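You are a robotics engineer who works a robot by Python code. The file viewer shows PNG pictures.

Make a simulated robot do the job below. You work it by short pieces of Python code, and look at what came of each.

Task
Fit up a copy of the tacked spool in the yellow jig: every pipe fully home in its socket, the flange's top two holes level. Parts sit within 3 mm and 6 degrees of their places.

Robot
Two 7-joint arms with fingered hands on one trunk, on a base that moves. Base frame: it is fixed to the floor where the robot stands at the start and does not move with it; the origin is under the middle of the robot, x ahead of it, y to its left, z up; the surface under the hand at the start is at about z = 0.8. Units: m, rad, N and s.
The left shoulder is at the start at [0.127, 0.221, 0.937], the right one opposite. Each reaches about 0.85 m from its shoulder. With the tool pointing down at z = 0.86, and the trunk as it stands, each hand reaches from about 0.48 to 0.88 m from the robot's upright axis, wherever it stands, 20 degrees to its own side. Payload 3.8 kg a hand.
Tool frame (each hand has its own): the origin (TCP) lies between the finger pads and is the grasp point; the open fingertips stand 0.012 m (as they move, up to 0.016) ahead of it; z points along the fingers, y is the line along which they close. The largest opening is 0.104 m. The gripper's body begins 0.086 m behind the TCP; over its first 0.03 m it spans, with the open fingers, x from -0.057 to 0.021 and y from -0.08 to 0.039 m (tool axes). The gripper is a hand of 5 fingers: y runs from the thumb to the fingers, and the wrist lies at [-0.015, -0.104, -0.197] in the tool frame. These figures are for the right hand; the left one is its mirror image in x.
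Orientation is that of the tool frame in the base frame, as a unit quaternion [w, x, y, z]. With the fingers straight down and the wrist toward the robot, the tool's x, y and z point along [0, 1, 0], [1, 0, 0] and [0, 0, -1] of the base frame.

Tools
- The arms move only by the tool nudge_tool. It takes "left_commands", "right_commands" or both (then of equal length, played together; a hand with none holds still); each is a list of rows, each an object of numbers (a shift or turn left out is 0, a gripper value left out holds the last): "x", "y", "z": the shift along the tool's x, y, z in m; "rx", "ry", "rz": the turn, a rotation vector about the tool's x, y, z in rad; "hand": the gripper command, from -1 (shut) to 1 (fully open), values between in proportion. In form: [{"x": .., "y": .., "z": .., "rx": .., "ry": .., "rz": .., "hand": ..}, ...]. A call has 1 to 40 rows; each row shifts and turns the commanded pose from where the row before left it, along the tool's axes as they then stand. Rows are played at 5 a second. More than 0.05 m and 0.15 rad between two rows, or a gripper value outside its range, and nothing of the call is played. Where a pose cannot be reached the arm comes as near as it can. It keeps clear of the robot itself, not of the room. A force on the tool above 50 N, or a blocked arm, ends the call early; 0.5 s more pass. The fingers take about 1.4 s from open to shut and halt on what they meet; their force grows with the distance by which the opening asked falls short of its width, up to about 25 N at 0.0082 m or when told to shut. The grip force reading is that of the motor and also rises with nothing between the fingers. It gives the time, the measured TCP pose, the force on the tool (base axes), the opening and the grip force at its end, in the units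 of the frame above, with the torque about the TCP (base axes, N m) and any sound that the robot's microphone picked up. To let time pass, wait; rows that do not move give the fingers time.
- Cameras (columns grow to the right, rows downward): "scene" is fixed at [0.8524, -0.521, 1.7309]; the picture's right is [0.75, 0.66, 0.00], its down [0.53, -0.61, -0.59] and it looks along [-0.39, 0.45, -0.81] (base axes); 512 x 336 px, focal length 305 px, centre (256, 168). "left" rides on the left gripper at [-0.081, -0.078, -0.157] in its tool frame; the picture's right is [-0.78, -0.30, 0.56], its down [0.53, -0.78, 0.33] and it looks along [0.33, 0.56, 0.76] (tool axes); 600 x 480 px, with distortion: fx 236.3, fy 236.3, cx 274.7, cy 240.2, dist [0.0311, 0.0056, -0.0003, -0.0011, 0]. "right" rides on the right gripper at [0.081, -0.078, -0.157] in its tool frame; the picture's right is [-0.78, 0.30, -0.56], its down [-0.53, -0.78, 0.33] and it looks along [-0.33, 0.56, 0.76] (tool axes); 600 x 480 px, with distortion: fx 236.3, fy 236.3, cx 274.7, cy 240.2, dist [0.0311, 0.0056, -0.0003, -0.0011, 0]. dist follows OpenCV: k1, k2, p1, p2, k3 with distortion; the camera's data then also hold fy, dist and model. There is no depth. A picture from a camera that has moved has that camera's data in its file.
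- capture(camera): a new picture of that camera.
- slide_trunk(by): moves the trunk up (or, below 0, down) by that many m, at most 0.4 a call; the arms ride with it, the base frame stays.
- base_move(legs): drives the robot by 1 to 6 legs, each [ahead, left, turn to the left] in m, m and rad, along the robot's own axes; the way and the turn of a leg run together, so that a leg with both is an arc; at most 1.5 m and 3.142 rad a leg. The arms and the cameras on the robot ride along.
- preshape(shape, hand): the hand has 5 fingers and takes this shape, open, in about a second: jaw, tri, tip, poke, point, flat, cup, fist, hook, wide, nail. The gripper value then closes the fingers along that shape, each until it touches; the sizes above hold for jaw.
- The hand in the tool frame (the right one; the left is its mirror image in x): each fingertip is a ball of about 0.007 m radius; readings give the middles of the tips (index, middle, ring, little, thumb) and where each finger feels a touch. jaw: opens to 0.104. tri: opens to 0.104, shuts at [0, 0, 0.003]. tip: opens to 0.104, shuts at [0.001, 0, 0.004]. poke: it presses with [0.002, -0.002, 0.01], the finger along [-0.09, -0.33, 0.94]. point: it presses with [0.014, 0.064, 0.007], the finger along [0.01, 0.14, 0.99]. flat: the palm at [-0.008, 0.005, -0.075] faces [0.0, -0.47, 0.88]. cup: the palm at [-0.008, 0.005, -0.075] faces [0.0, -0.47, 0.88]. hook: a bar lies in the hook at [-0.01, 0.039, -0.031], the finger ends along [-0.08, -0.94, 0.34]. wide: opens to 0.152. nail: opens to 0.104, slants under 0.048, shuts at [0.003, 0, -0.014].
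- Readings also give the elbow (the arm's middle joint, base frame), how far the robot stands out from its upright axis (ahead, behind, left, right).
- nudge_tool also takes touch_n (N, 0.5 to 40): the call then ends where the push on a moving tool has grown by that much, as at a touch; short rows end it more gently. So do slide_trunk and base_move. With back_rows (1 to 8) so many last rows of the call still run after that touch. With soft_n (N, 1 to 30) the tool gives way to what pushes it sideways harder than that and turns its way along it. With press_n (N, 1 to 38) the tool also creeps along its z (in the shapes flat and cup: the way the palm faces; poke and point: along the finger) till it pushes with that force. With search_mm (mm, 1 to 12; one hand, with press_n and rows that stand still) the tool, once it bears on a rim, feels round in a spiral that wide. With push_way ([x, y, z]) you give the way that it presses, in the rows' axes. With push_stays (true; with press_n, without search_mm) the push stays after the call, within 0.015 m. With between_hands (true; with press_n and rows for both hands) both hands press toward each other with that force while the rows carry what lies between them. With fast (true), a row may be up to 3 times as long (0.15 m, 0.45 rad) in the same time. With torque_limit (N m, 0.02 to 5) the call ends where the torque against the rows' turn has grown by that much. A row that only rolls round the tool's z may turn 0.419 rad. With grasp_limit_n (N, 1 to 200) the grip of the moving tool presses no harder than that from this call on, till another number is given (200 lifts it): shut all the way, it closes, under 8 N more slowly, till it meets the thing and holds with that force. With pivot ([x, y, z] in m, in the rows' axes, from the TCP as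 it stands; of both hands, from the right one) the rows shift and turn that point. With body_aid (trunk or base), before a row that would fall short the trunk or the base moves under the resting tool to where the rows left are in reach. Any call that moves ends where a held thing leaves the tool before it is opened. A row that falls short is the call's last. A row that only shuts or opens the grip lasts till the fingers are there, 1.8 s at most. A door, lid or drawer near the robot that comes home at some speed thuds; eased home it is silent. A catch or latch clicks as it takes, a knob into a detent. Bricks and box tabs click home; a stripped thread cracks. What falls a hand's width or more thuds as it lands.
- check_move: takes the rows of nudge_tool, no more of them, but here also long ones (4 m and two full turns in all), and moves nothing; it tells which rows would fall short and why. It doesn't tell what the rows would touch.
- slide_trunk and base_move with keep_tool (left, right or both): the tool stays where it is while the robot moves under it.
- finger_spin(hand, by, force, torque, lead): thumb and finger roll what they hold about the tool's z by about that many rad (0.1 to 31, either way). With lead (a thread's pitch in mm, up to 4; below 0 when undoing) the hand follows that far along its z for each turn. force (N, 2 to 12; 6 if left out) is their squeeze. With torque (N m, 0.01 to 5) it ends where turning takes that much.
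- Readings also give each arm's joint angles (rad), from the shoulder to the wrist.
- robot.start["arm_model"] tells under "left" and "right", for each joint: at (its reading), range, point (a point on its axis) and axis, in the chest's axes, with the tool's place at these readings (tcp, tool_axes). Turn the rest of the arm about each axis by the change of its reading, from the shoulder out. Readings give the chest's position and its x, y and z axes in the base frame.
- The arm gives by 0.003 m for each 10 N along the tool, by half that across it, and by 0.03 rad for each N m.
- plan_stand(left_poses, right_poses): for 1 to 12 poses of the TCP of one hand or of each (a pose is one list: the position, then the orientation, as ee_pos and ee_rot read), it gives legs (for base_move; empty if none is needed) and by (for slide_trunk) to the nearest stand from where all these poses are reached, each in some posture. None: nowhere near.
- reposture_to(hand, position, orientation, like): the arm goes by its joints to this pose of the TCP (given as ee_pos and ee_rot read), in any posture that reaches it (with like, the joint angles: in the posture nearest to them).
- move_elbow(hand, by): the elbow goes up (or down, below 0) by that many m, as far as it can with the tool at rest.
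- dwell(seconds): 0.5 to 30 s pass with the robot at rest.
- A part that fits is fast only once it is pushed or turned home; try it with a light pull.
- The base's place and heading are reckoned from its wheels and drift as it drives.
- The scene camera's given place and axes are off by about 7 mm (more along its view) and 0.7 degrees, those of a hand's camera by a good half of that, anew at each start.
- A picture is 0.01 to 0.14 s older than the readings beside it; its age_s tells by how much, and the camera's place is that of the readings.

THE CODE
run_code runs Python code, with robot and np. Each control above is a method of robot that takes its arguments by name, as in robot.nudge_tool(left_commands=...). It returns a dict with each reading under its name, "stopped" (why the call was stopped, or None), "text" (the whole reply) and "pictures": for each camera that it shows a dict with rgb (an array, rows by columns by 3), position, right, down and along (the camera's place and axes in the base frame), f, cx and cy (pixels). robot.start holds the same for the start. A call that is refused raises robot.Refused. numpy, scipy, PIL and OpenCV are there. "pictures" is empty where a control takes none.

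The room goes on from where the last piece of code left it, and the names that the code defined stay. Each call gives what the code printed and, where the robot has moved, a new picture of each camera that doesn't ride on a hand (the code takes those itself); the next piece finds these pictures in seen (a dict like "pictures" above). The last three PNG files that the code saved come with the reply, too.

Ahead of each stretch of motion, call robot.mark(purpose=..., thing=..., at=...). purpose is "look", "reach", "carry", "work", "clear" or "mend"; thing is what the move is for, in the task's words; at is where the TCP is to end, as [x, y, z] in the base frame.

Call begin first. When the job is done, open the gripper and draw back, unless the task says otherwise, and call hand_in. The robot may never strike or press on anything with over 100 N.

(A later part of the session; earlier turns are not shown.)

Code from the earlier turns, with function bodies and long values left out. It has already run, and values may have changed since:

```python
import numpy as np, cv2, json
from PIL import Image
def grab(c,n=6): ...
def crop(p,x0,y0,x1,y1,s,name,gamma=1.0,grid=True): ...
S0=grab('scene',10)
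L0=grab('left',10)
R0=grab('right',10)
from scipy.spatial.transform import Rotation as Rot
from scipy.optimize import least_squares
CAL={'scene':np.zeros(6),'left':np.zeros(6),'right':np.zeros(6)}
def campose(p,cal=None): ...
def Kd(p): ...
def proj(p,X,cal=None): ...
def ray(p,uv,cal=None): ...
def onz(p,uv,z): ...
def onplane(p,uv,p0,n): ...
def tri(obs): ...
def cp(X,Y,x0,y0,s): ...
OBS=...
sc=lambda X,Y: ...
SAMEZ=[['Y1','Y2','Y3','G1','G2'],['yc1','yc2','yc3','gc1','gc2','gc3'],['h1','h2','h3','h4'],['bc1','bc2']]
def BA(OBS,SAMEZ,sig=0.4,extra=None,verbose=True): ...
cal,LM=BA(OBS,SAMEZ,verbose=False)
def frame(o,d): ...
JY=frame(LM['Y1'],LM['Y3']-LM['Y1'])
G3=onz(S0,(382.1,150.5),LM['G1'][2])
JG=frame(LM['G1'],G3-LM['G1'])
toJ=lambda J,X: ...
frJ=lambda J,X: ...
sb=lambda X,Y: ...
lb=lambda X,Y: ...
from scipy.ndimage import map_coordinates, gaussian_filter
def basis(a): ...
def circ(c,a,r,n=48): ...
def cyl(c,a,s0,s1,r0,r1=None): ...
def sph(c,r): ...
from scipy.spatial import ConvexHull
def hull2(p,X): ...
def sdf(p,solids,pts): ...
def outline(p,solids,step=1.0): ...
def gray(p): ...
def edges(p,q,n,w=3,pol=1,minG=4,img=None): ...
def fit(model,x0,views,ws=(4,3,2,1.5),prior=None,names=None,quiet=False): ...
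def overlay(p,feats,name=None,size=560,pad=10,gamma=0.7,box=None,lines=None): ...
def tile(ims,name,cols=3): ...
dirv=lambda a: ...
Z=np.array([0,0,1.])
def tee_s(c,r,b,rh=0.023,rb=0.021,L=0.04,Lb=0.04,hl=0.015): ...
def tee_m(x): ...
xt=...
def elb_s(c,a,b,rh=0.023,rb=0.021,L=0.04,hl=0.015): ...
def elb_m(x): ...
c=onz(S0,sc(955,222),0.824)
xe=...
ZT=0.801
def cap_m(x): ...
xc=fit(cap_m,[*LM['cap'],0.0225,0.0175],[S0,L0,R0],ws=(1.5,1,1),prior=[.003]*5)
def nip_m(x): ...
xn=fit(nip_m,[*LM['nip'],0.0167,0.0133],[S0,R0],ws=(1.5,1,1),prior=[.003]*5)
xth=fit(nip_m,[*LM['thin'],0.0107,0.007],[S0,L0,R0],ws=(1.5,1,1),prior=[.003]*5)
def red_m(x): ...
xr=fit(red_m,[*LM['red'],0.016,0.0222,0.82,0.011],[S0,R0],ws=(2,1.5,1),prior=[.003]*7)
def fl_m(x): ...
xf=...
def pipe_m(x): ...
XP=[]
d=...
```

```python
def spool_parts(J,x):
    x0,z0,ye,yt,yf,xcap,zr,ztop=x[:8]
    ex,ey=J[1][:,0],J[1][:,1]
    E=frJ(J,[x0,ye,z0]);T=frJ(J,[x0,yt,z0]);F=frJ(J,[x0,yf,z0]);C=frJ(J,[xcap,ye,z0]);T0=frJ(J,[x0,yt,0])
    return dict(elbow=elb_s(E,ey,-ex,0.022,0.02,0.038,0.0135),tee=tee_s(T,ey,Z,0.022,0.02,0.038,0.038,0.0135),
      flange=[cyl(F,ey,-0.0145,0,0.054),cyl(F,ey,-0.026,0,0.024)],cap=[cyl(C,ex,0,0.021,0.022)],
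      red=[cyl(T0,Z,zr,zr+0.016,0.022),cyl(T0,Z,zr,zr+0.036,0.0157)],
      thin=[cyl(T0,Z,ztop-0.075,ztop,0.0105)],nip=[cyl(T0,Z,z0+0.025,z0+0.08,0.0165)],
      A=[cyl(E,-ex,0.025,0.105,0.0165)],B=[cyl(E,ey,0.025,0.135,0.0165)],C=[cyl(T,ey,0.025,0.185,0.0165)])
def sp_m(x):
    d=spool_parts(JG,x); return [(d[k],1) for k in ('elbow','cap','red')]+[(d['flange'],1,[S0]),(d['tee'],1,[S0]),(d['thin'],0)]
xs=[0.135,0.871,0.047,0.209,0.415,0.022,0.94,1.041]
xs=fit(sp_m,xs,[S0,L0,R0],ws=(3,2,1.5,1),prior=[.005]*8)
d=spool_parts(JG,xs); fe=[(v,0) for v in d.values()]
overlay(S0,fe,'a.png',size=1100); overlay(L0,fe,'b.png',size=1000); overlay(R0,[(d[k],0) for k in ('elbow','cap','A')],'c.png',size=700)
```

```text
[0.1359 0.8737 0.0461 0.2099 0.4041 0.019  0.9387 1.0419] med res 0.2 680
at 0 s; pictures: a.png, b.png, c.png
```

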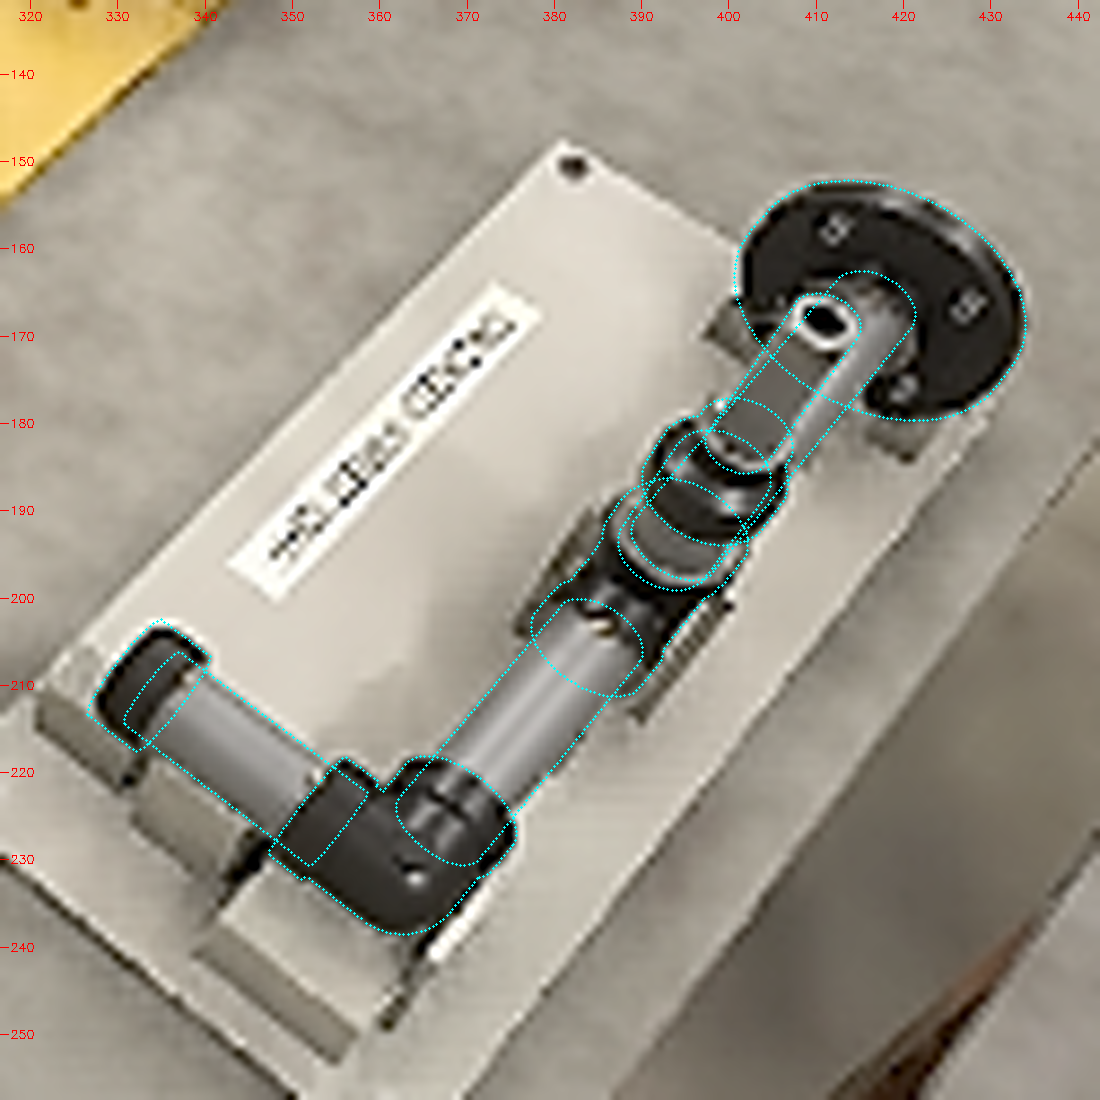

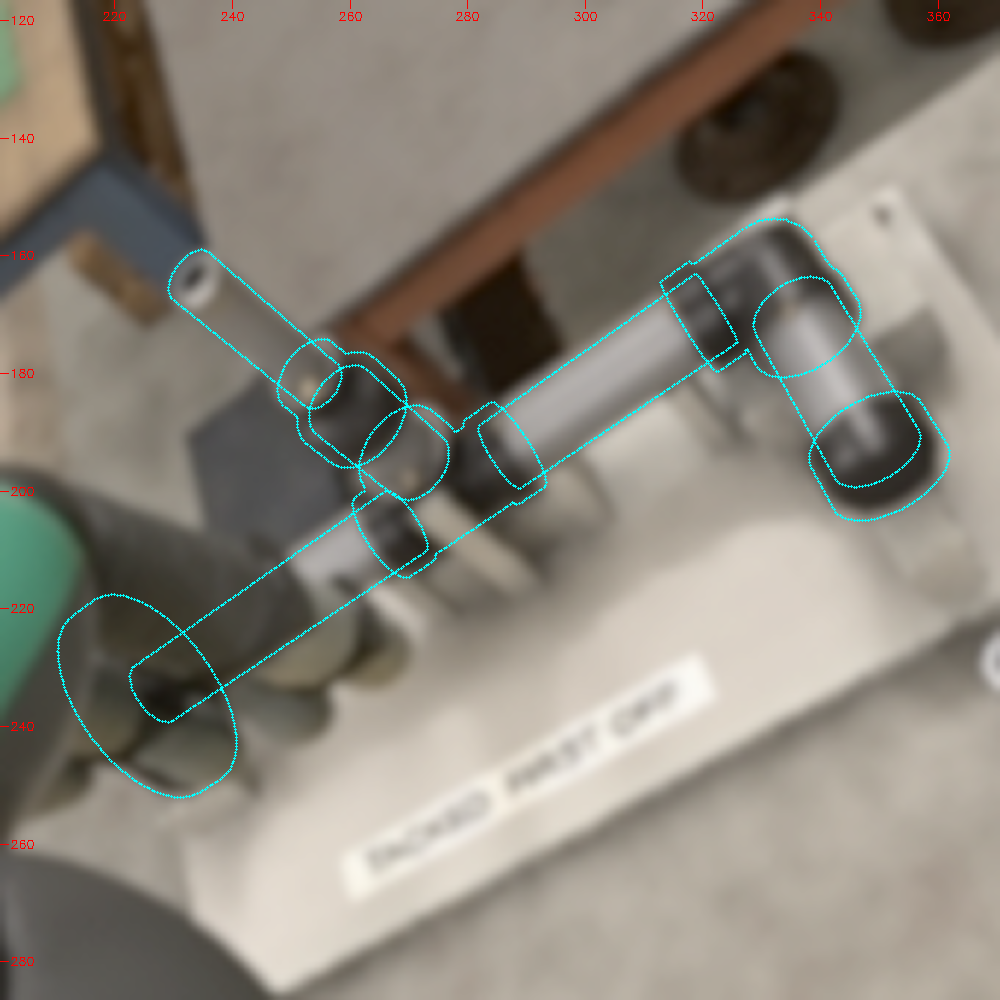

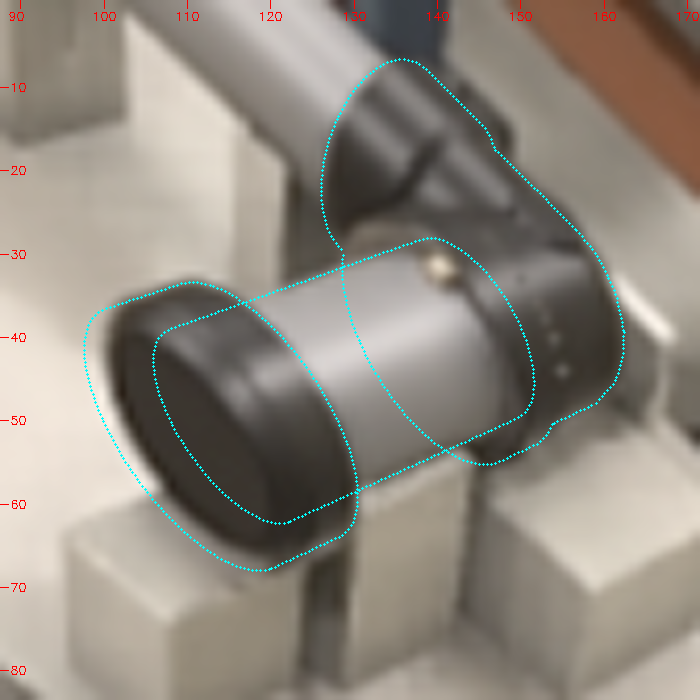

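```python
lb2=lambda X,Y:cp(X,Y,235,305,8); sb2=lambda X,Y:cp(X,Y,275,105,16)
def J2(n,a,b):
    X,e=tri([(S0,sb2(*a)),(L0,lb2(*b))]); print(n,toJ(JY,X),e)
J2('fork near top',(365,408),(732,470))
J2('fork far top',(548,530),(645,208))
J2('V2 near top',(262,650),(965,358))
J2('V2 far top',(362,722),(903,185))
J2('V1 near top',(85,795),(1253,262))
J2('flV near top l',(828,92),(128,778))
J2('flV near top r',(728,168),(262,738))
J2('flV far top l',(1110,278),(65,398))
for n,uv,z in [('V2 base near',(222,795),0.8125),('V2 base far',(330,878),0.8125),('V4 base near',(718,385),0.8125),('V4 base far',(822,450),0.8125),('fork near base',(308,655),0.8125),('fork far base',(485,805),0.8125),('V3 far base',(565,672),0.8125),('V1 base near',(45,885),0.8125)]:
    print(n,toJ(JY,onz(S0,sb2(*uv),z)))
for n,uv,z in [('teepad',(628,318),0.851),('teepad',(668,440),0.851),('teepad',(885,222),0.851),('teepad',(930,345),0.851),('V1 notch',(1198,188),0.85),('V1 notch',(1250,168),0.85),('V2 notch',(918,278),0.85),('V2 notch',(968,262),0.85),('V4 near top',(247,588),0.866),('V4 near top',(288,580),0.866)]:
    print(n,toJ(JY,onz(L0,lb2(*uv),z)))
```

```text
fork near top [0.1078 0.2097 0.9059] [[0.3, -0.1], [0.2, 0.0]]
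fork far top [0.1609 0.2106 0.9044] [[0.2, -0.1], [0.1, 0.0]]
V2 near top [0.1168 0.1681 0.8609] [[0.1, -0.0], [0.0, 0.0]]
V2 far top [0.152  0.1637 0.8688] [[0.6, -0.2], [0.3, 0.1]]
V1 near top [0.1171 0.1036 0.8631] [[-0.2, 0.0], [-0.1, -0.0]]
flV near top l [0.0882 0.4307 0.8449] [[-0.2, 0.2], [-0.1, -0.0]]
flV near top r [0.0879 0.3843 0.8471] [[-0.6, 0.5], [-0.4, -0.0]]
flV far top l [0.1813 0.429  0.8472] [[0.5, -0.5], [0.4, 0.0]]
V2 base near [0.1162 0.1608 0.8125]
V2 base far [0.1513 0.1597 0.8125]
V4 base near [0.1176 0.3555 0.8125]
V4 base far [0.1506 0.356  0.8125]
fork near base [0.102  0.2097 0.8125]
fork far base [0.1634 0.2034 0.8125]
V3 far base [0.1507 0.2504 0.8125]
V1 base near [0.1043 0.1099 0.8125]
teepad [0.1485 0.2472 0.851 ]
teepad [0.1208 0.2467 0.851 ]
teepad [0.1488 0.1767 0.851 ]
teepad [0.1221 0.1775 0.851 ]
V1 notch [0.1343 0.109  0.85  ]
V1 notch [0.1347 0.0973 0.85  ]
V2 notch [0.1357 0.1746 0.85  ]
V2 notch [0.1354 0.1623 0.85  ]
V4 near top [0.119  0.3652 0.866 ]
V4 near top [0.1177 0.3523 0.866 ]
at 0 s; pictures: none, as the robot has not moved
```

```python
R0m=np.array([[0,1,0],[1,0,0],[0,0,-1.]]).T
rad=np.radians
def Rh(psi,t=0,p=0):
    return Rot.from_euler('z',rad(psi)).as_matrix()@R0m@Rot.from_euler('y',rad(t)).as_matrix()@Rot.from_euler('x',rad(p)).as_matrix()
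def q_of(R):
    q=Rot.from_matrix(R).as_quat(); return [q[3],q[0],q[1],q[2]]
def R_of(q): return Rot.from_quat([q[1],q[2],q[3],q[0]]).as_matrix()
JA=np.degrees(np.arctan2(JY[1][1,0],JY[1][0,0])); print(JA)
X0,Z0=0.1355,0.873
jp=lambda x,y,z:frJ(JY,[x,y,z])
POSES={
'tee_pick':(np.array([0.834,-0.276,0.823]),Rh(2.8,40)),
'tee_put':(jp(X0,0.21,Z0+0.033),Rh(JA+90,-50)),
'B_pick':(np.array([0.583,-0.334,0.83]),Rh(-2)),
'B_put':(jp(X0,0.135,Z0),Rh(JA)),
'C_pick':(np.array([0.692,-0.34,0.83]),Rh(-2)),
'C_put':(jp(X0,0.33,Z0),Rh(JA)),
'F_pick':(np.array([0.3955,-0.35,0.81]),Rh(18.2,-50)),
'F_pick2':(np.array([0.3955,-0.35,0.81]),Rh(108.2,-50)),
'F_pick3':(np.array([0.3955,-0.35,0.81]),Rh(-71.8,-50)),
'F_put':(jp(X0,0.42,Z0),Rh(JA,40)),
'E_pick':(np.array([0.614,-0.07,0.823]),Rh(125.6)),
'E_put':(jp(X0-0.007,0.04,Z0),Rh(-49)),
'E_pick2':(np.array([0.614,-0.07,0.823]),Rh(-54.4)),
'E_put2':(jp(X0-0.007,0.04,Z0),Rh(131)),
'A_put':(jp(0.06,0.046,Z0),Rh(JA+90)),
'cap_pick':(np.array([0.576,-0.175,0.815]),Rh(60,-45)),
'cap_put':(jp(0.015,0.046,Z0),Rh(JA+90,45)),
'nip_pick':(np.array([0.435,-0.184,0.845]),Rh(30)),
'red_pick':(np.array([0.352,-0.189,0.83]),Rh(60)),
'nip_put':(jp(X0,0.21,0.945),Rh(45)),
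'thin_put':(jp(X0,0.21,1.03),Rh(45)),
}
AM=robot.start['arm_model']
ST=dict(robot.start)
def chest(st=None):
    st=ST if st is None else st
    return np.array(st['chest position']),np.array(st['chest axes']).T
def fk(hand,q,ch=None,full=False):
    m=AM[hand]; R=np.eye(3); t=np.zeros(3); pts=[];axs=[]
    for i in range(7):
        a=np.array(m['axis'][i]); a/=np.linalg.norm(a); p=np.array(m['point'][i]); pts.append(R@p+t); axs.append(R@a)
        Ri=Rot.from_rotvec(a*(q[i]-m['at'][i])).as_matrix(); t=t+R@(p-Ri@p); R=R@Ri
    c,C=chest() if ch is None else ch
    P_=C@(R@np.array(m['tcp'])+t)+c; Rt=C@R@np.array(m['tool_axes']).T
    if full: return P_,Rt,np.array(pts)@C.T+c,np.array(axs)@C.T
    return P_,Rt
print(fk('right',ST['right_joint angles'],full=True))
for k,(p,R) in POSES.items():
    r=robot.plan_stand(right_poses=[list(map(float,p))+list(map(float,q_of(R)))])
    print(k,p,{a:b for a,b in r.items() if a in('legs','by')} or r['text'])
```

```text
-3.9267907400097966
(array([ 0.3913, -0.3378,  1.1133]), array([[ 0.0017,  1.    , -0.0007],
       [ 1.    , -0.0018, -0.0017],
       [-0.0017, -0.0007, -1.    ]]), array([[ 0.1269, -0.1508,  0.9361],
       [ 0.1269, -0.2198,  0.9361],
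       [ 0.104 , -0.2947,  0.9756],
       [ 0.0691, -0.4631,  1.09  ],
       [ 0.1369, -0.4432,  1.1731],
       [ 0.287 , -0.3523,  1.3107],
       [ 0.3201, -0.3524,  1.2667]]), array([[ 0.    , -1.    , -0.    ],
       [-0.8653,  0.0001, -0.5013],
       [-0.2613, -0.8535,  0.4509],
       [-0.7329,  0.4795,  0.4827],
       [ 0.6732,  0.4077,  0.6169],
       [ 0.3257, -0.9124,  0.2479],
       [ 0.6013, -0.0025, -0.799 ]]))
tee_pick [ 0.834 -0.276  0.823] {'legs': [[0.0, -0.15, 0.0], [0.0, 0.0, 0.524]], 'by': 0.0}
tee_put [0.4941 0.1837 0.906 ] {'legs': [], 'by': 0.0}
B_pick [ 0.583 -0.334  0.83 ] {'legs': [], 'by': 0.0}
B_put [0.4889 0.1089 0.873 ] {'legs': [], 'by': 0.0}
C_pick [ 0.692 -0.34   0.83 ] {'legs': [], 'by': 0.0}
C_put [0.5023 0.3034 0.873 ] {'legs': [[0.0, 0.15, 0.0]], 'by': 0.0}
F_pick [ 0.3955 -0.35    0.81  ] {'legs': [], 'by': 0.2}
F_pick2 [ 0.3955 -0.35    0.81  ] {'legs': [], 'by': 0.0}
F_pick3 [ 0.3955 -0.35    0.81  ] {'legs': [], 'by': 0.0}
F_put [0.5084 0.3932 0.873 ] {'legs': [[0.0, 0.075, 0.0]], 'by': 0.0}
E_pick [ 0.614 -0.07   0.823] {'legs': [[0.0, 0.0, 0.524]], 'by': 0.0}
E_put [0.4754 0.0146 0.873 ] {'legs': [], 'by': 0.0}
E_pick2 [ 0.614 -0.07   0.823] {'legs': [], 'by': 0.0}
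E_put2 [0.4754 0.0146 0.873 ] {'legs': [], 'by': 0.0}
A_put [0.4075 0.0253 0.873 ] {'legs': [], 'by': 0.0}
cap_pick [ 0.576 -0.175  0.815] {'legs': [], 'by': 0.0}
cap_put [0.3626 0.0284 0.873 ] {'legs': [], 'by': 0.0}
nip_pick [ 0.435 -0.184  0.845] {'legs': [], 'by': 0.0}
red_pick [ 0.352 -0.189  0.83 ] {'legs': [[-0.075, 0.0, 0.0]], 'by': 0.0}
nip_put [0.4941 0.1837 0.945 ] {'legs': [], 'by': 0.1}
thin_put [0.4941 0.1837 1.03  ] {'legs': [[0.0, 0.075, 0.0]], 'by': 0.0}
at 0 s; pictures: scene
```

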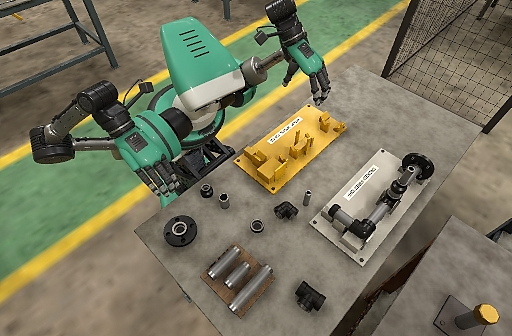

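```python
def upd(r):
    for k,v in r.items():
        if k not in('pictures',): ST[k]=v
    return r
robot.mark(purpose='reach',thing='tee',at=[0.834,-0.276,0.823])
r=upd(robot.preshape(shape='tip',hand='right')); print(r['text'])
R1=grab('right',4); S1=grab('scene',4)
b=crop(R1,180,150,480,420,4,None,0.6)
Rt=R_of(ST['right_ee_rot']); P_=np.array(ST['right_ee_pos'])
for t in ST['right_fingertips']:
    X=P_+Rt@np.array(t); v,_=hull2(R1,sph(X,0.007)); cv2.polylines(b,[((v-[180,150]+0.5)*4).astype(np.int32)],True,(0,255,255),1)
Image.fromarray(b).save('a.png')
crop(S1,80,90,200,215,8,'b.png',0.7)
```

```text
t: 0.9
left_ee_pos: [0.5117, 0.0935, 1.1661]
left_ee_rot: [0.0, 0.707, 0.707, -0.001]
left_ft_force: [-0.3, 0.2, 0.1]
left_moment: [0.03, 0.02, 0.01]
left_opening: 0.1038
left_gripper_force: 0.0
left_shape: jaw
left_fingertips: [[-0.0057, 0.0585, 0.0032], [0.0113, 0.0593, 0.0043], [0.0277, 0.0608, -0.0001], [0.0426, 0.0566, -0.0191], [-0.001, -0.059, 0.0021]]
left_joint angles: [2.723, 0.45, -1.171, 1.346, 1.543, -2.011, 0.904]
left_elbow: [0.3261, 0.3226, 1.1242]
right_ee_pos: [0.3917, -0.3385, 1.1146]
right_ee_rot: [0.001, 0.708, 0.706, 0.0]
right_ft_force: [0.1, -0.4, -0.4]
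right_moment: [0.04, -0.01, 0.02]
right_opening: 0.1033
right_gripper_force: 0.1
right_shape: tip
right_fingertips: [[0.0008, 0.058, 0.0035], [-0.0092, -0.0037, -0.0425], [-0.0244, -0.0081, -0.0499], [-0.0364, -0.0086, -0.056], [-0.0006, -0.0592, 0.0021]]
right_joint angles: [0.953, 2.117, 0.403, 1.819, 2.161, -1.66, 0.422]
right_elbow: [0.0669, -0.4637, 1.0908]
trunk travel left (down, up): [-0.05, 0.406]
robot x, y, heading: [-0.0004, 0.001, -0.002]
stands out: [0.588, 0.316, 0.402, 0.542]
chest position: [0.0907, 0.0012, 0.9524]
chest axes: [[0.9097, 0.0, -0.4152], [0.0, 1.0, 0.0001], [0.4152, -0.0001, 0.9097]]
at 1 s; pictures: scene, a.png, b.png
```

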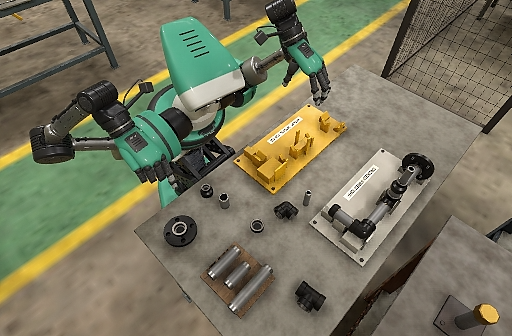

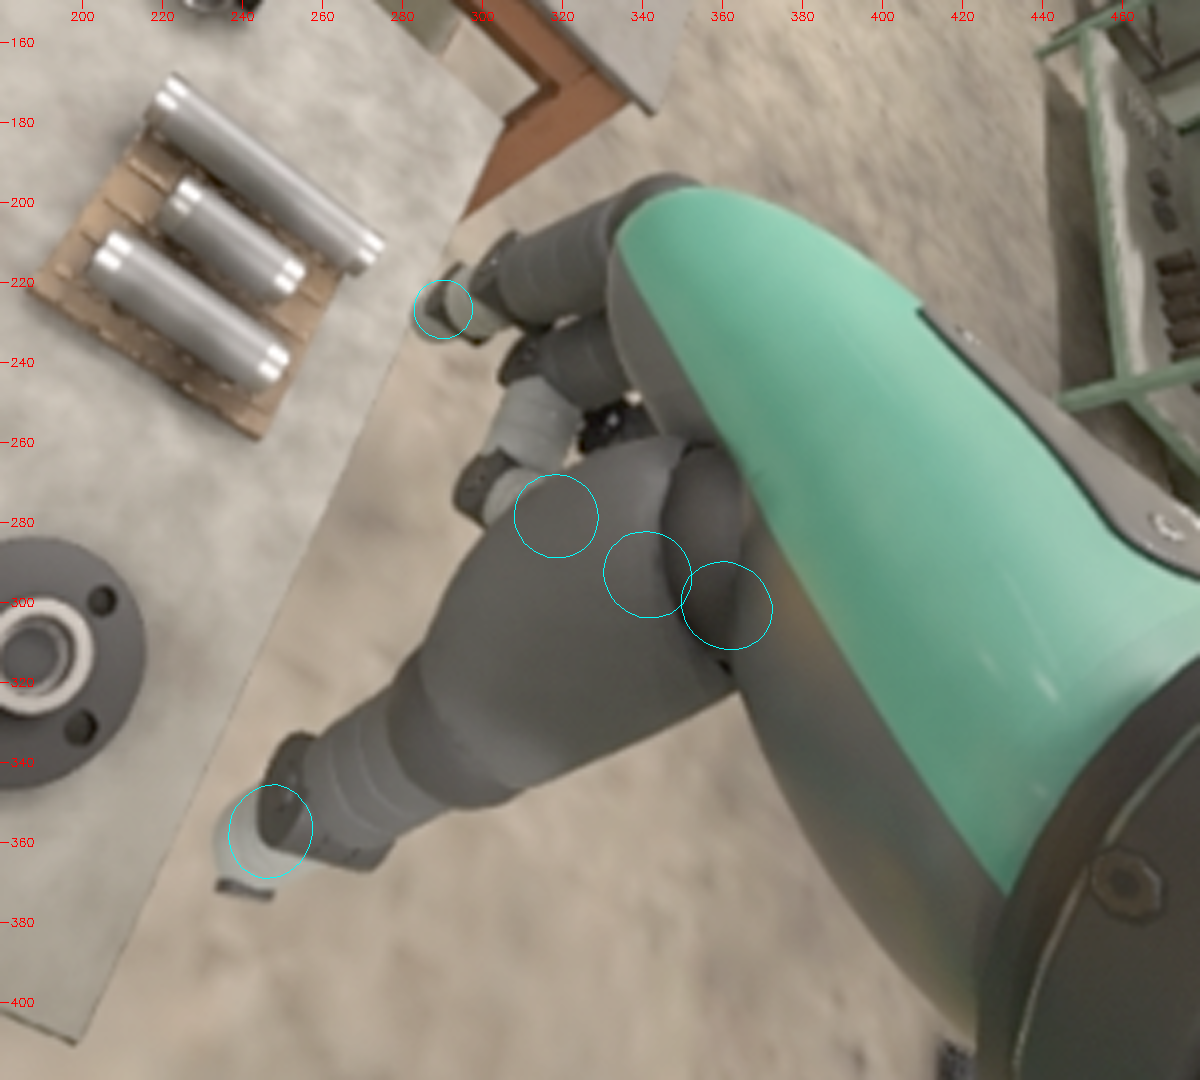

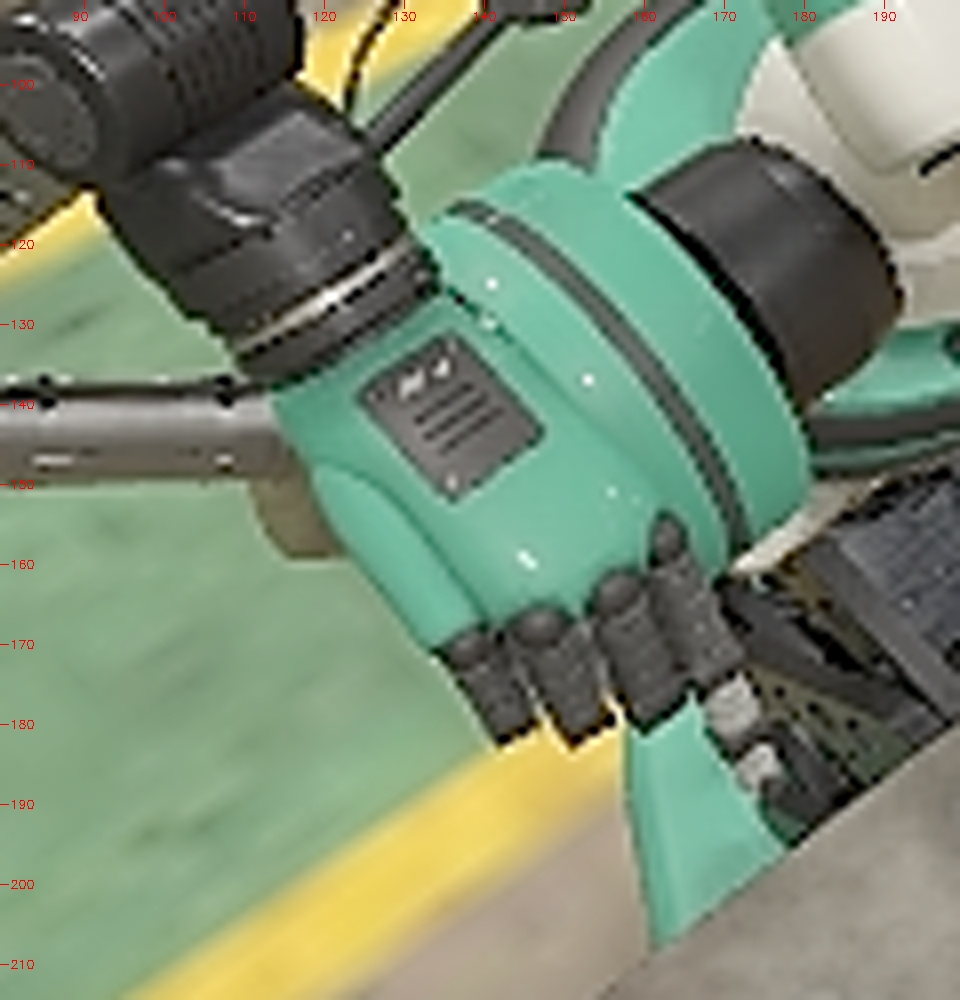

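```python
from scipy.spatial.transform import Slerp
def pose(h='right'): return np.array(ST[h+'_ee_pos']),R_of(ST[h+'_ee_rot'])
hv=lambda w:float(np.clip(2*w/0.104-1,-1,1))
def mkrows(poses,hands=None):
    rows=[]
    for i in range(1,len(poses)):
        (p0,Ra),(p1,Rb)=poses[i-1],poses[i]; d=Ra.T@(p1-p0); w=Rot.from_matrix(Ra.T@Rb).as_rotvec()
        r=dict(zip(['x','y','z','rx','ry','rz'],map(float,np.r_[d,w])))
        if hands is not None and hands[i-1] is not None: r['hand']=float(hands[i-1])
        rows.append(r)
    return rows
def curve(W,v=0.035,w=0.12,n=None,blend=0.35,ease=True):
    """W: list of (p,R) incl. start; rounded corners, eased ends"""
    seg=[max(np.linalg.norm(b[0]-a[0])/v,Rot.from_matrix(a[1].T@b[1]).magnitude()/w,1e-3) for a,b in zip(W,W[1:])]
    T=np.r_[0,np.cumsum(seg)]; Ps=np.array([x[0] for x in W]); sl=Slerp(T,Rot.from_matrix([x[1] for x in W]))
    lin=lambda t:(np.array([np.interp(t,T,Ps[:,i]) for i in range(3)]),sl(np.clip(t,0,T[-1])).as_matrix())
    def at(t):
        for k in range(1,len(W)-1):
            b=blend*min(seg[k-1],seg[k])
            if abs(t-T[k])<b:
                u=(t-T[k]+b)/(2*b); A=lin(T[k]-b+u*b); B=lin(T[k]+u*b)
                return A[0]*(1-u)+B[0]*u, A[1]@Rot.from_rotvec(u*Rot.from_matrix(A[1].T@B[1]).as_rotvec()).as_matrix()
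        return lin(t)
    N=n or int(np.ceil(T[-1]+(2 if ease and T[-1]>1.5 else 0)))
    sp=np.ones(N)
    if ease and N>=4: sp[0]=0.4; sp[-1]=0.25; sp[-2]=0.6; sp[1]=0.8 if N>4 else 1
    ts=np.r_[0,np.cumsum(sp)]/sp.sum()*T[-1]
    return [at(t) for t in ts]
def plan(h,W,open_to=None,**k):
    ps=curve([pose(h)]+list(W),**k); hs=None
    if open_to is not None: hs=[hv(open_to)]*(len(ps)-1)
    return mkrows(ps,hs)
def chk(h,rows):
    r=robot.check_move(**{h+'_commands':rows}); t=r['text']; print('CHECK',len(rows),t[:700]); return r
def show(r,h='right'):
    p,R=pose(h)
    print('t',r['t'],'stop:',r['stopped'],'|',h,p,'J',toJ(JY,p),'open',r[h+'_opening'],'grip',r[h+'_gripper_force'],'F',r[h+'_ft_force'],'M',r[h+'_moment'],'q',r[h+'_joint angles'])
    known=('t:','left_','right_','trunk travel','robot x','stands out','chest ')
    for l in r['text'].split('\n'):
        if l and (not l.startswith(known) or 'touch' in l or 'mean' in l): print('   ',l)
def run(h,rows,**k):
    r=upd(robot.nudge_tool(**{h+'_commands':rows},**k)); show(r,h); return r
def ik(hand,p,R,q0,ch=None,wm=0.02):
    rg=np.array(AM[hand]['range']); mid=rg.mean(1); hw=(rg[:,1]-rg[:,0])/2
    def f(q):
        P_,Rt=fk(hand,q,ch); return np.r_[(P_-p)*10,Rot.from_matrix(Rt@R.T).as_rotvec(),wm*((q-mid)/hw)**3]
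    s=least_squares(f,np.clip(q0,rg[:,0]+1e-3,rg[:,1]-1e-3),bounds=(rg[:,0],rg[:,1]),max_nfev=60)
    return s.x,np.linalg.norm(s.fun[:3])/10,np.linalg.norm(s.fun[3:6])
TC=np.array(xt[:3]); Tr=dirv(xt[3]); Tb=dirv(xt[3]-np.pi/2)
def tee_grasp(al,ga,b=0.0325):
    return TC+Tb*b, Rot.from_rotvec(Tb*rad(ga)).as_matrix()@Rh(np.degrees(np.arctan2(Tr[1],Tr[0])),al)
for al,ga in [(40,0),(40,15),(40,20),(35,15),(30,10),(30,15),(30,20)]:
    p,R=tee_grasp(al,ga); q,e1,e2=ik('right',p,R,ST['right_joint angles'])
    print(al,ga,'y axis',R[:,1],q,round(e1,4),round(e2,3),'elbow',fk('right',q,full=True)[2][3],'wrist',fk('right',q,full=True)[2][5])
    chk('right',plan('right',[(p-R[:,2]*0.06+Z*0.02,R),(p,R)]))
```

```text
40 0 y axis [0.9988 0.049  0.    ] [ 1.9483  0.3709 -0.5905  0.1999  1.4001 -1.1457 -0.1597] 0.0034 0.073 elbow [ 0.4059 -0.3103  0.9466] wrist [ 0.7194 -0.4102  0.9609]
CHECK 19 right hand would fall short: row 15, 16 (row 15: joint 2 at its end (1 is at the shoulder); short by 0.035 m and 0.052 rad; the last pose is in reach with the trunk moved by -0.05 m; with body_aid the robot looks for a place from which the rows are in reach)
right fingertips at the last pose, as now bent (base frame): [[0.891, -0.27, 0.819], [0.831, -0.309, 0.848], [0.828, -0.326, 0.844], [0.828, -0.338, 0.841], [0.774, -0.276, 0.82]]
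40 15 y axis [0.9648 0.0474 0.2588] [ 1.6839  0.4593 -0.3504  0.5858  1.3709 -1.0855 -0.2253] 0.0 0.0 elbow [ 0.3886 -0.3402  0.88  ] wrist [ 0.7037 -0.4204  0.9323]
CHECK 19 every row is in reach
right fingertips at the last pose, as now bent (base frame): [[0.89, -0.27, 0.835], [0.825, -0.309, 0.846], [0.823, -0.326, 0.841], [0.823, -0.339, 0.838], [0.777, -0.276, 0.805]]
40 20 y axis [0.9386 0.0461 0.342 ] [ 1.5917  0.4736 -0.2865  0.7022  1.3837 -1.0388 -0.2602] 0.0 0.0 elbow [ 0.3802 -0.3456  0.8577] wrist [ 0.6948 -0.4209  0.9199]
CHECK 19 every row is in reach
right fingertips at the last pose, as now bent (base frame): [[0.889, -0.27, 0.84], [0.823, -0.309, 0.845], [0.821, -0.327, 0.84], [0.822, -0.339, 0.837], [0.779, -0.276, 0.8]]
35 15 y axis [0.9648 0.0474 0.2588] [ 1.6645  0.5007 -0.4492  0.6931  1.353  -1.0499 -0.1467] 0.0 0.0 elbow [ 0.3834 -0.3487  0.8752] wrist [ 0.7002 -0.4077  0.9434]
CHECK 19 every row is in reach
right fingertips at the last pose, as now bent (base frame): [[0.89, -0.27, 0.834], [0.824, -0.307, 0.849], [0.822, -0.325, 0.845], [0.822, -0.337, 0.844], [0.777, -0.277, 0.805]]
30 10 y axis [0.9836 0.0483 0.1736] [ 1.7626  0.4935 -0.5969  0.6301  1.3223 -1.0837 -0.0778] 0.0 0.0 elbow [ 0.3903 -0.3435  0.8979] wrist [ 0.7087 -0.3935  0.9654]
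CHECK 19 every row is in reach
right fingertips at the last pose, as now bent (base frame): [[0.891, -0.27, 0.83], [0.826, -0.304, 0.853], [0.823, -0.322, 0.851], [0.823, -0.334, 0.851], [0.776, -0.276, 0.81]]
30 15 y axis [0.9648 0.0474 0.2588] [ 1.6622  0.5382 -0.5423  0.7782  1.3206 -1.019  -0.0734] 0.0 0.0 elbow [ 0.3793 -0.3564  0.8746] wrist [ 0.6968 -0.3941  0.9534]
CHECK 19 every row is in reach
right fingertips at the last pose, as now bent (base frame): [[0.89, -0.27, 0.834], [0.823, -0.304, 0.851], [0.82, -0.322, 0.849], [0.82, -0.335, 0.849], [0.777, -0.277, 0.805]]
30 20 y axis [0.9386 0.0461 0.342 ] [ 1.5704  0.5567 -0.468   0.8848  1.308  -0.958  -0.0976] 0.0 0.0 elbow [ 0.3697 -0.3628  0.8542] wrist [ 0.686  -0.3946  0.9404]
CHECK 18 every row is in reach
right fingertips at the last pose, as now bent (base frame): [[0.889, -0.27, 0.839], [0.82, -0.304, 0.85], [0.818, -0.322, 0.848], [0.818, -0.335, 0.847], [0.779, -0.276, 0.8]]
at 1 s; pictures: scene
```

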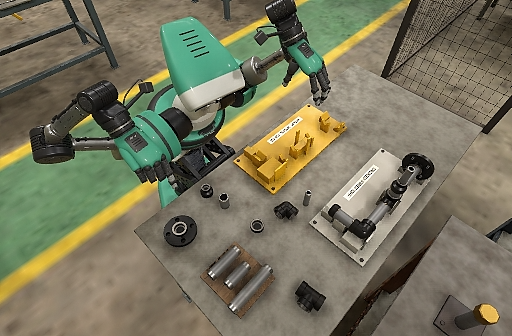

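```python
pg,Rg=tee_grasp(35,11)
pre=pg-Rg[:,2]*0.055+Z*0.02
rows=plan('right',[(pre,Rg)],open_to=0.068)
chk('right',rows+mkrows([(pre,Rg),(pg,Rg)]))
robot.mark(purpose='reach',thing='tee',at=pg.tolist())
k=9
r=run('right',rows[:k]); print(len(rows),ST['right_elbow']); R2=grab('right',6); R2['st']=dict(ST)
crop(R2,0,0,600,480,2,'a.png',0.8)
rest=rows[k:]
```

```text
CHECK 18 every row is in reach
right fingertips at the last pose, as now bent (base frame): [[0.891, -0.27, 0.83], [0.826, -0.306, 0.85], [0.823, -0.324, 0.846], [0.823, -0.337, 0.845], [0.776, -0.276, 0.809]]
t 3.4 stop: None | right [ 0.6273 -0.3239  0.9892] J [ 0.3032 -0.2873  0.9892] open 0.0664 grip 0.0 F [0.1, 0.3, -0.1] M [-0.05, -0.03, -0.02] q [0.164, 2.117, 0.51, 1.567, 2.239, -0.956, 0.278]
    right joints allow a turn about the tool's z of: [1.92, -1.571]
17 [0.1929, -0.4641, 1.0875]
at 3 s; pictures: scene, a.png
```

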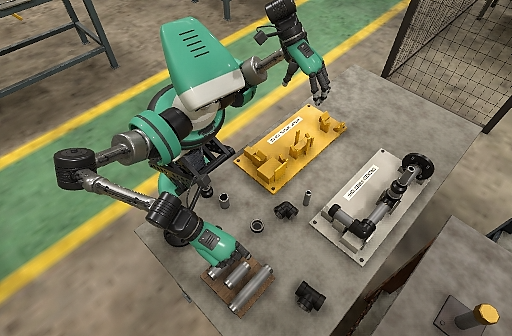

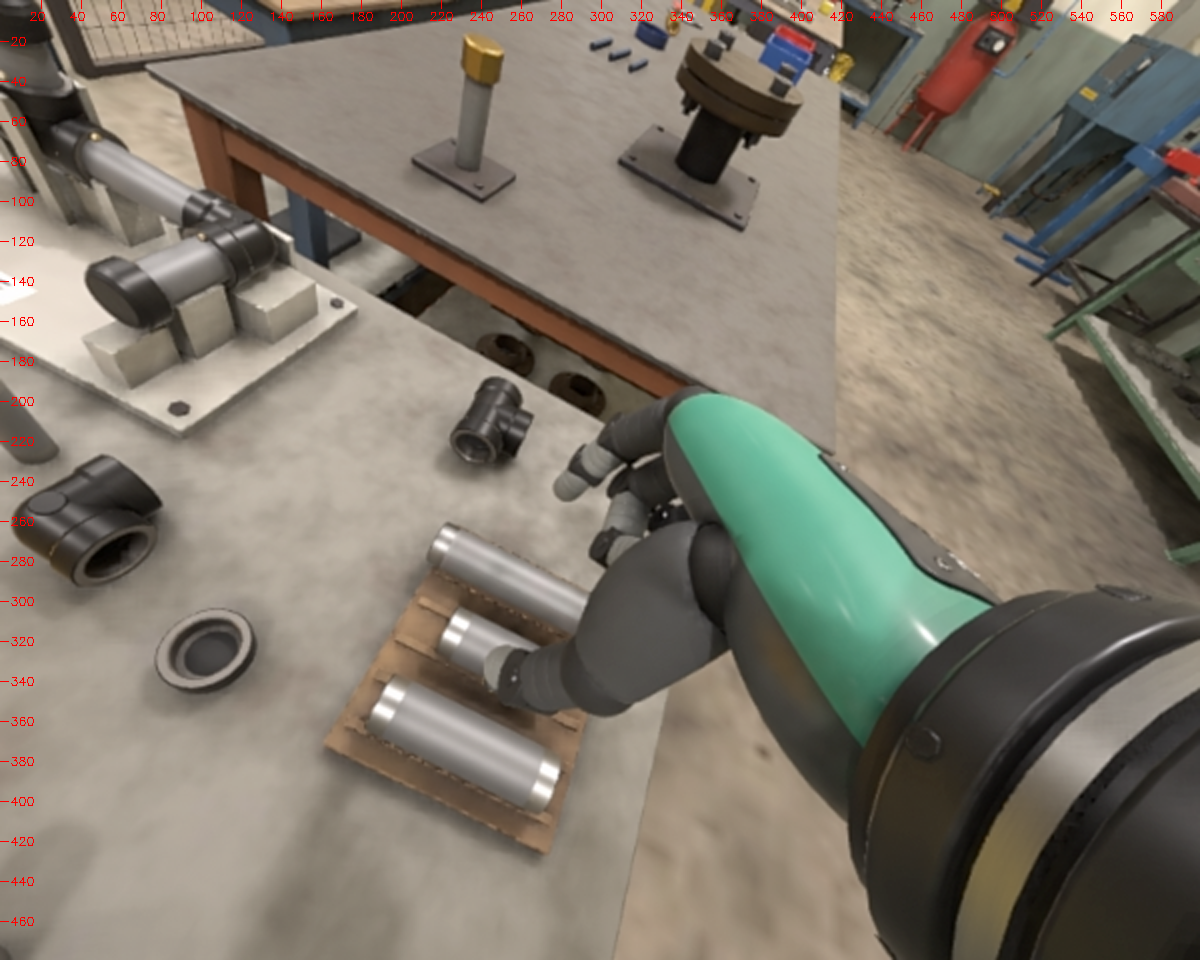

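```python
r=run('right',rest); print(ST['right_elbow'],ST['right_fingertips'],pre,ST['chest position']); R3=grab('right',6); R3['st']=dict(ST)
S3=grab('scene',4)
crop(R3,0,0,600,480,2,'a.png',0.8)
overlay(R3,tee_m(xt),'b.png',size=900,pad=50)
```

```text
t 6.2 stop: None | right [ 0.8264 -0.3066  0.8879] J [ 0.5006 -0.2564  0.8879] open 0.0664 grip 0.2 F [-0.3, -0.5, -0.1] M [0.03, 0.01, -0.02] q [-0.99, 2.557, 1.539, 0.428, 2.356, -1.014, -0.232]
    right joints allow a turn about the tool's z of: [0.524, 0.0]
[0.3856, -0.3594, 0.9746] [[0.0011, 0.0404, 0.0043], [-0.0087, -0.0043, -0.0468], [-0.025, -0.0079, -0.0549], [-0.0354, -0.0084, -0.0622], [0.0004, -0.0421, 0.0029]] [ 0.8273 -0.3075  0.8869] [0.0905, 0.0003, 0.952]
at 6 s; pictures: scene, a.png, b.png
```

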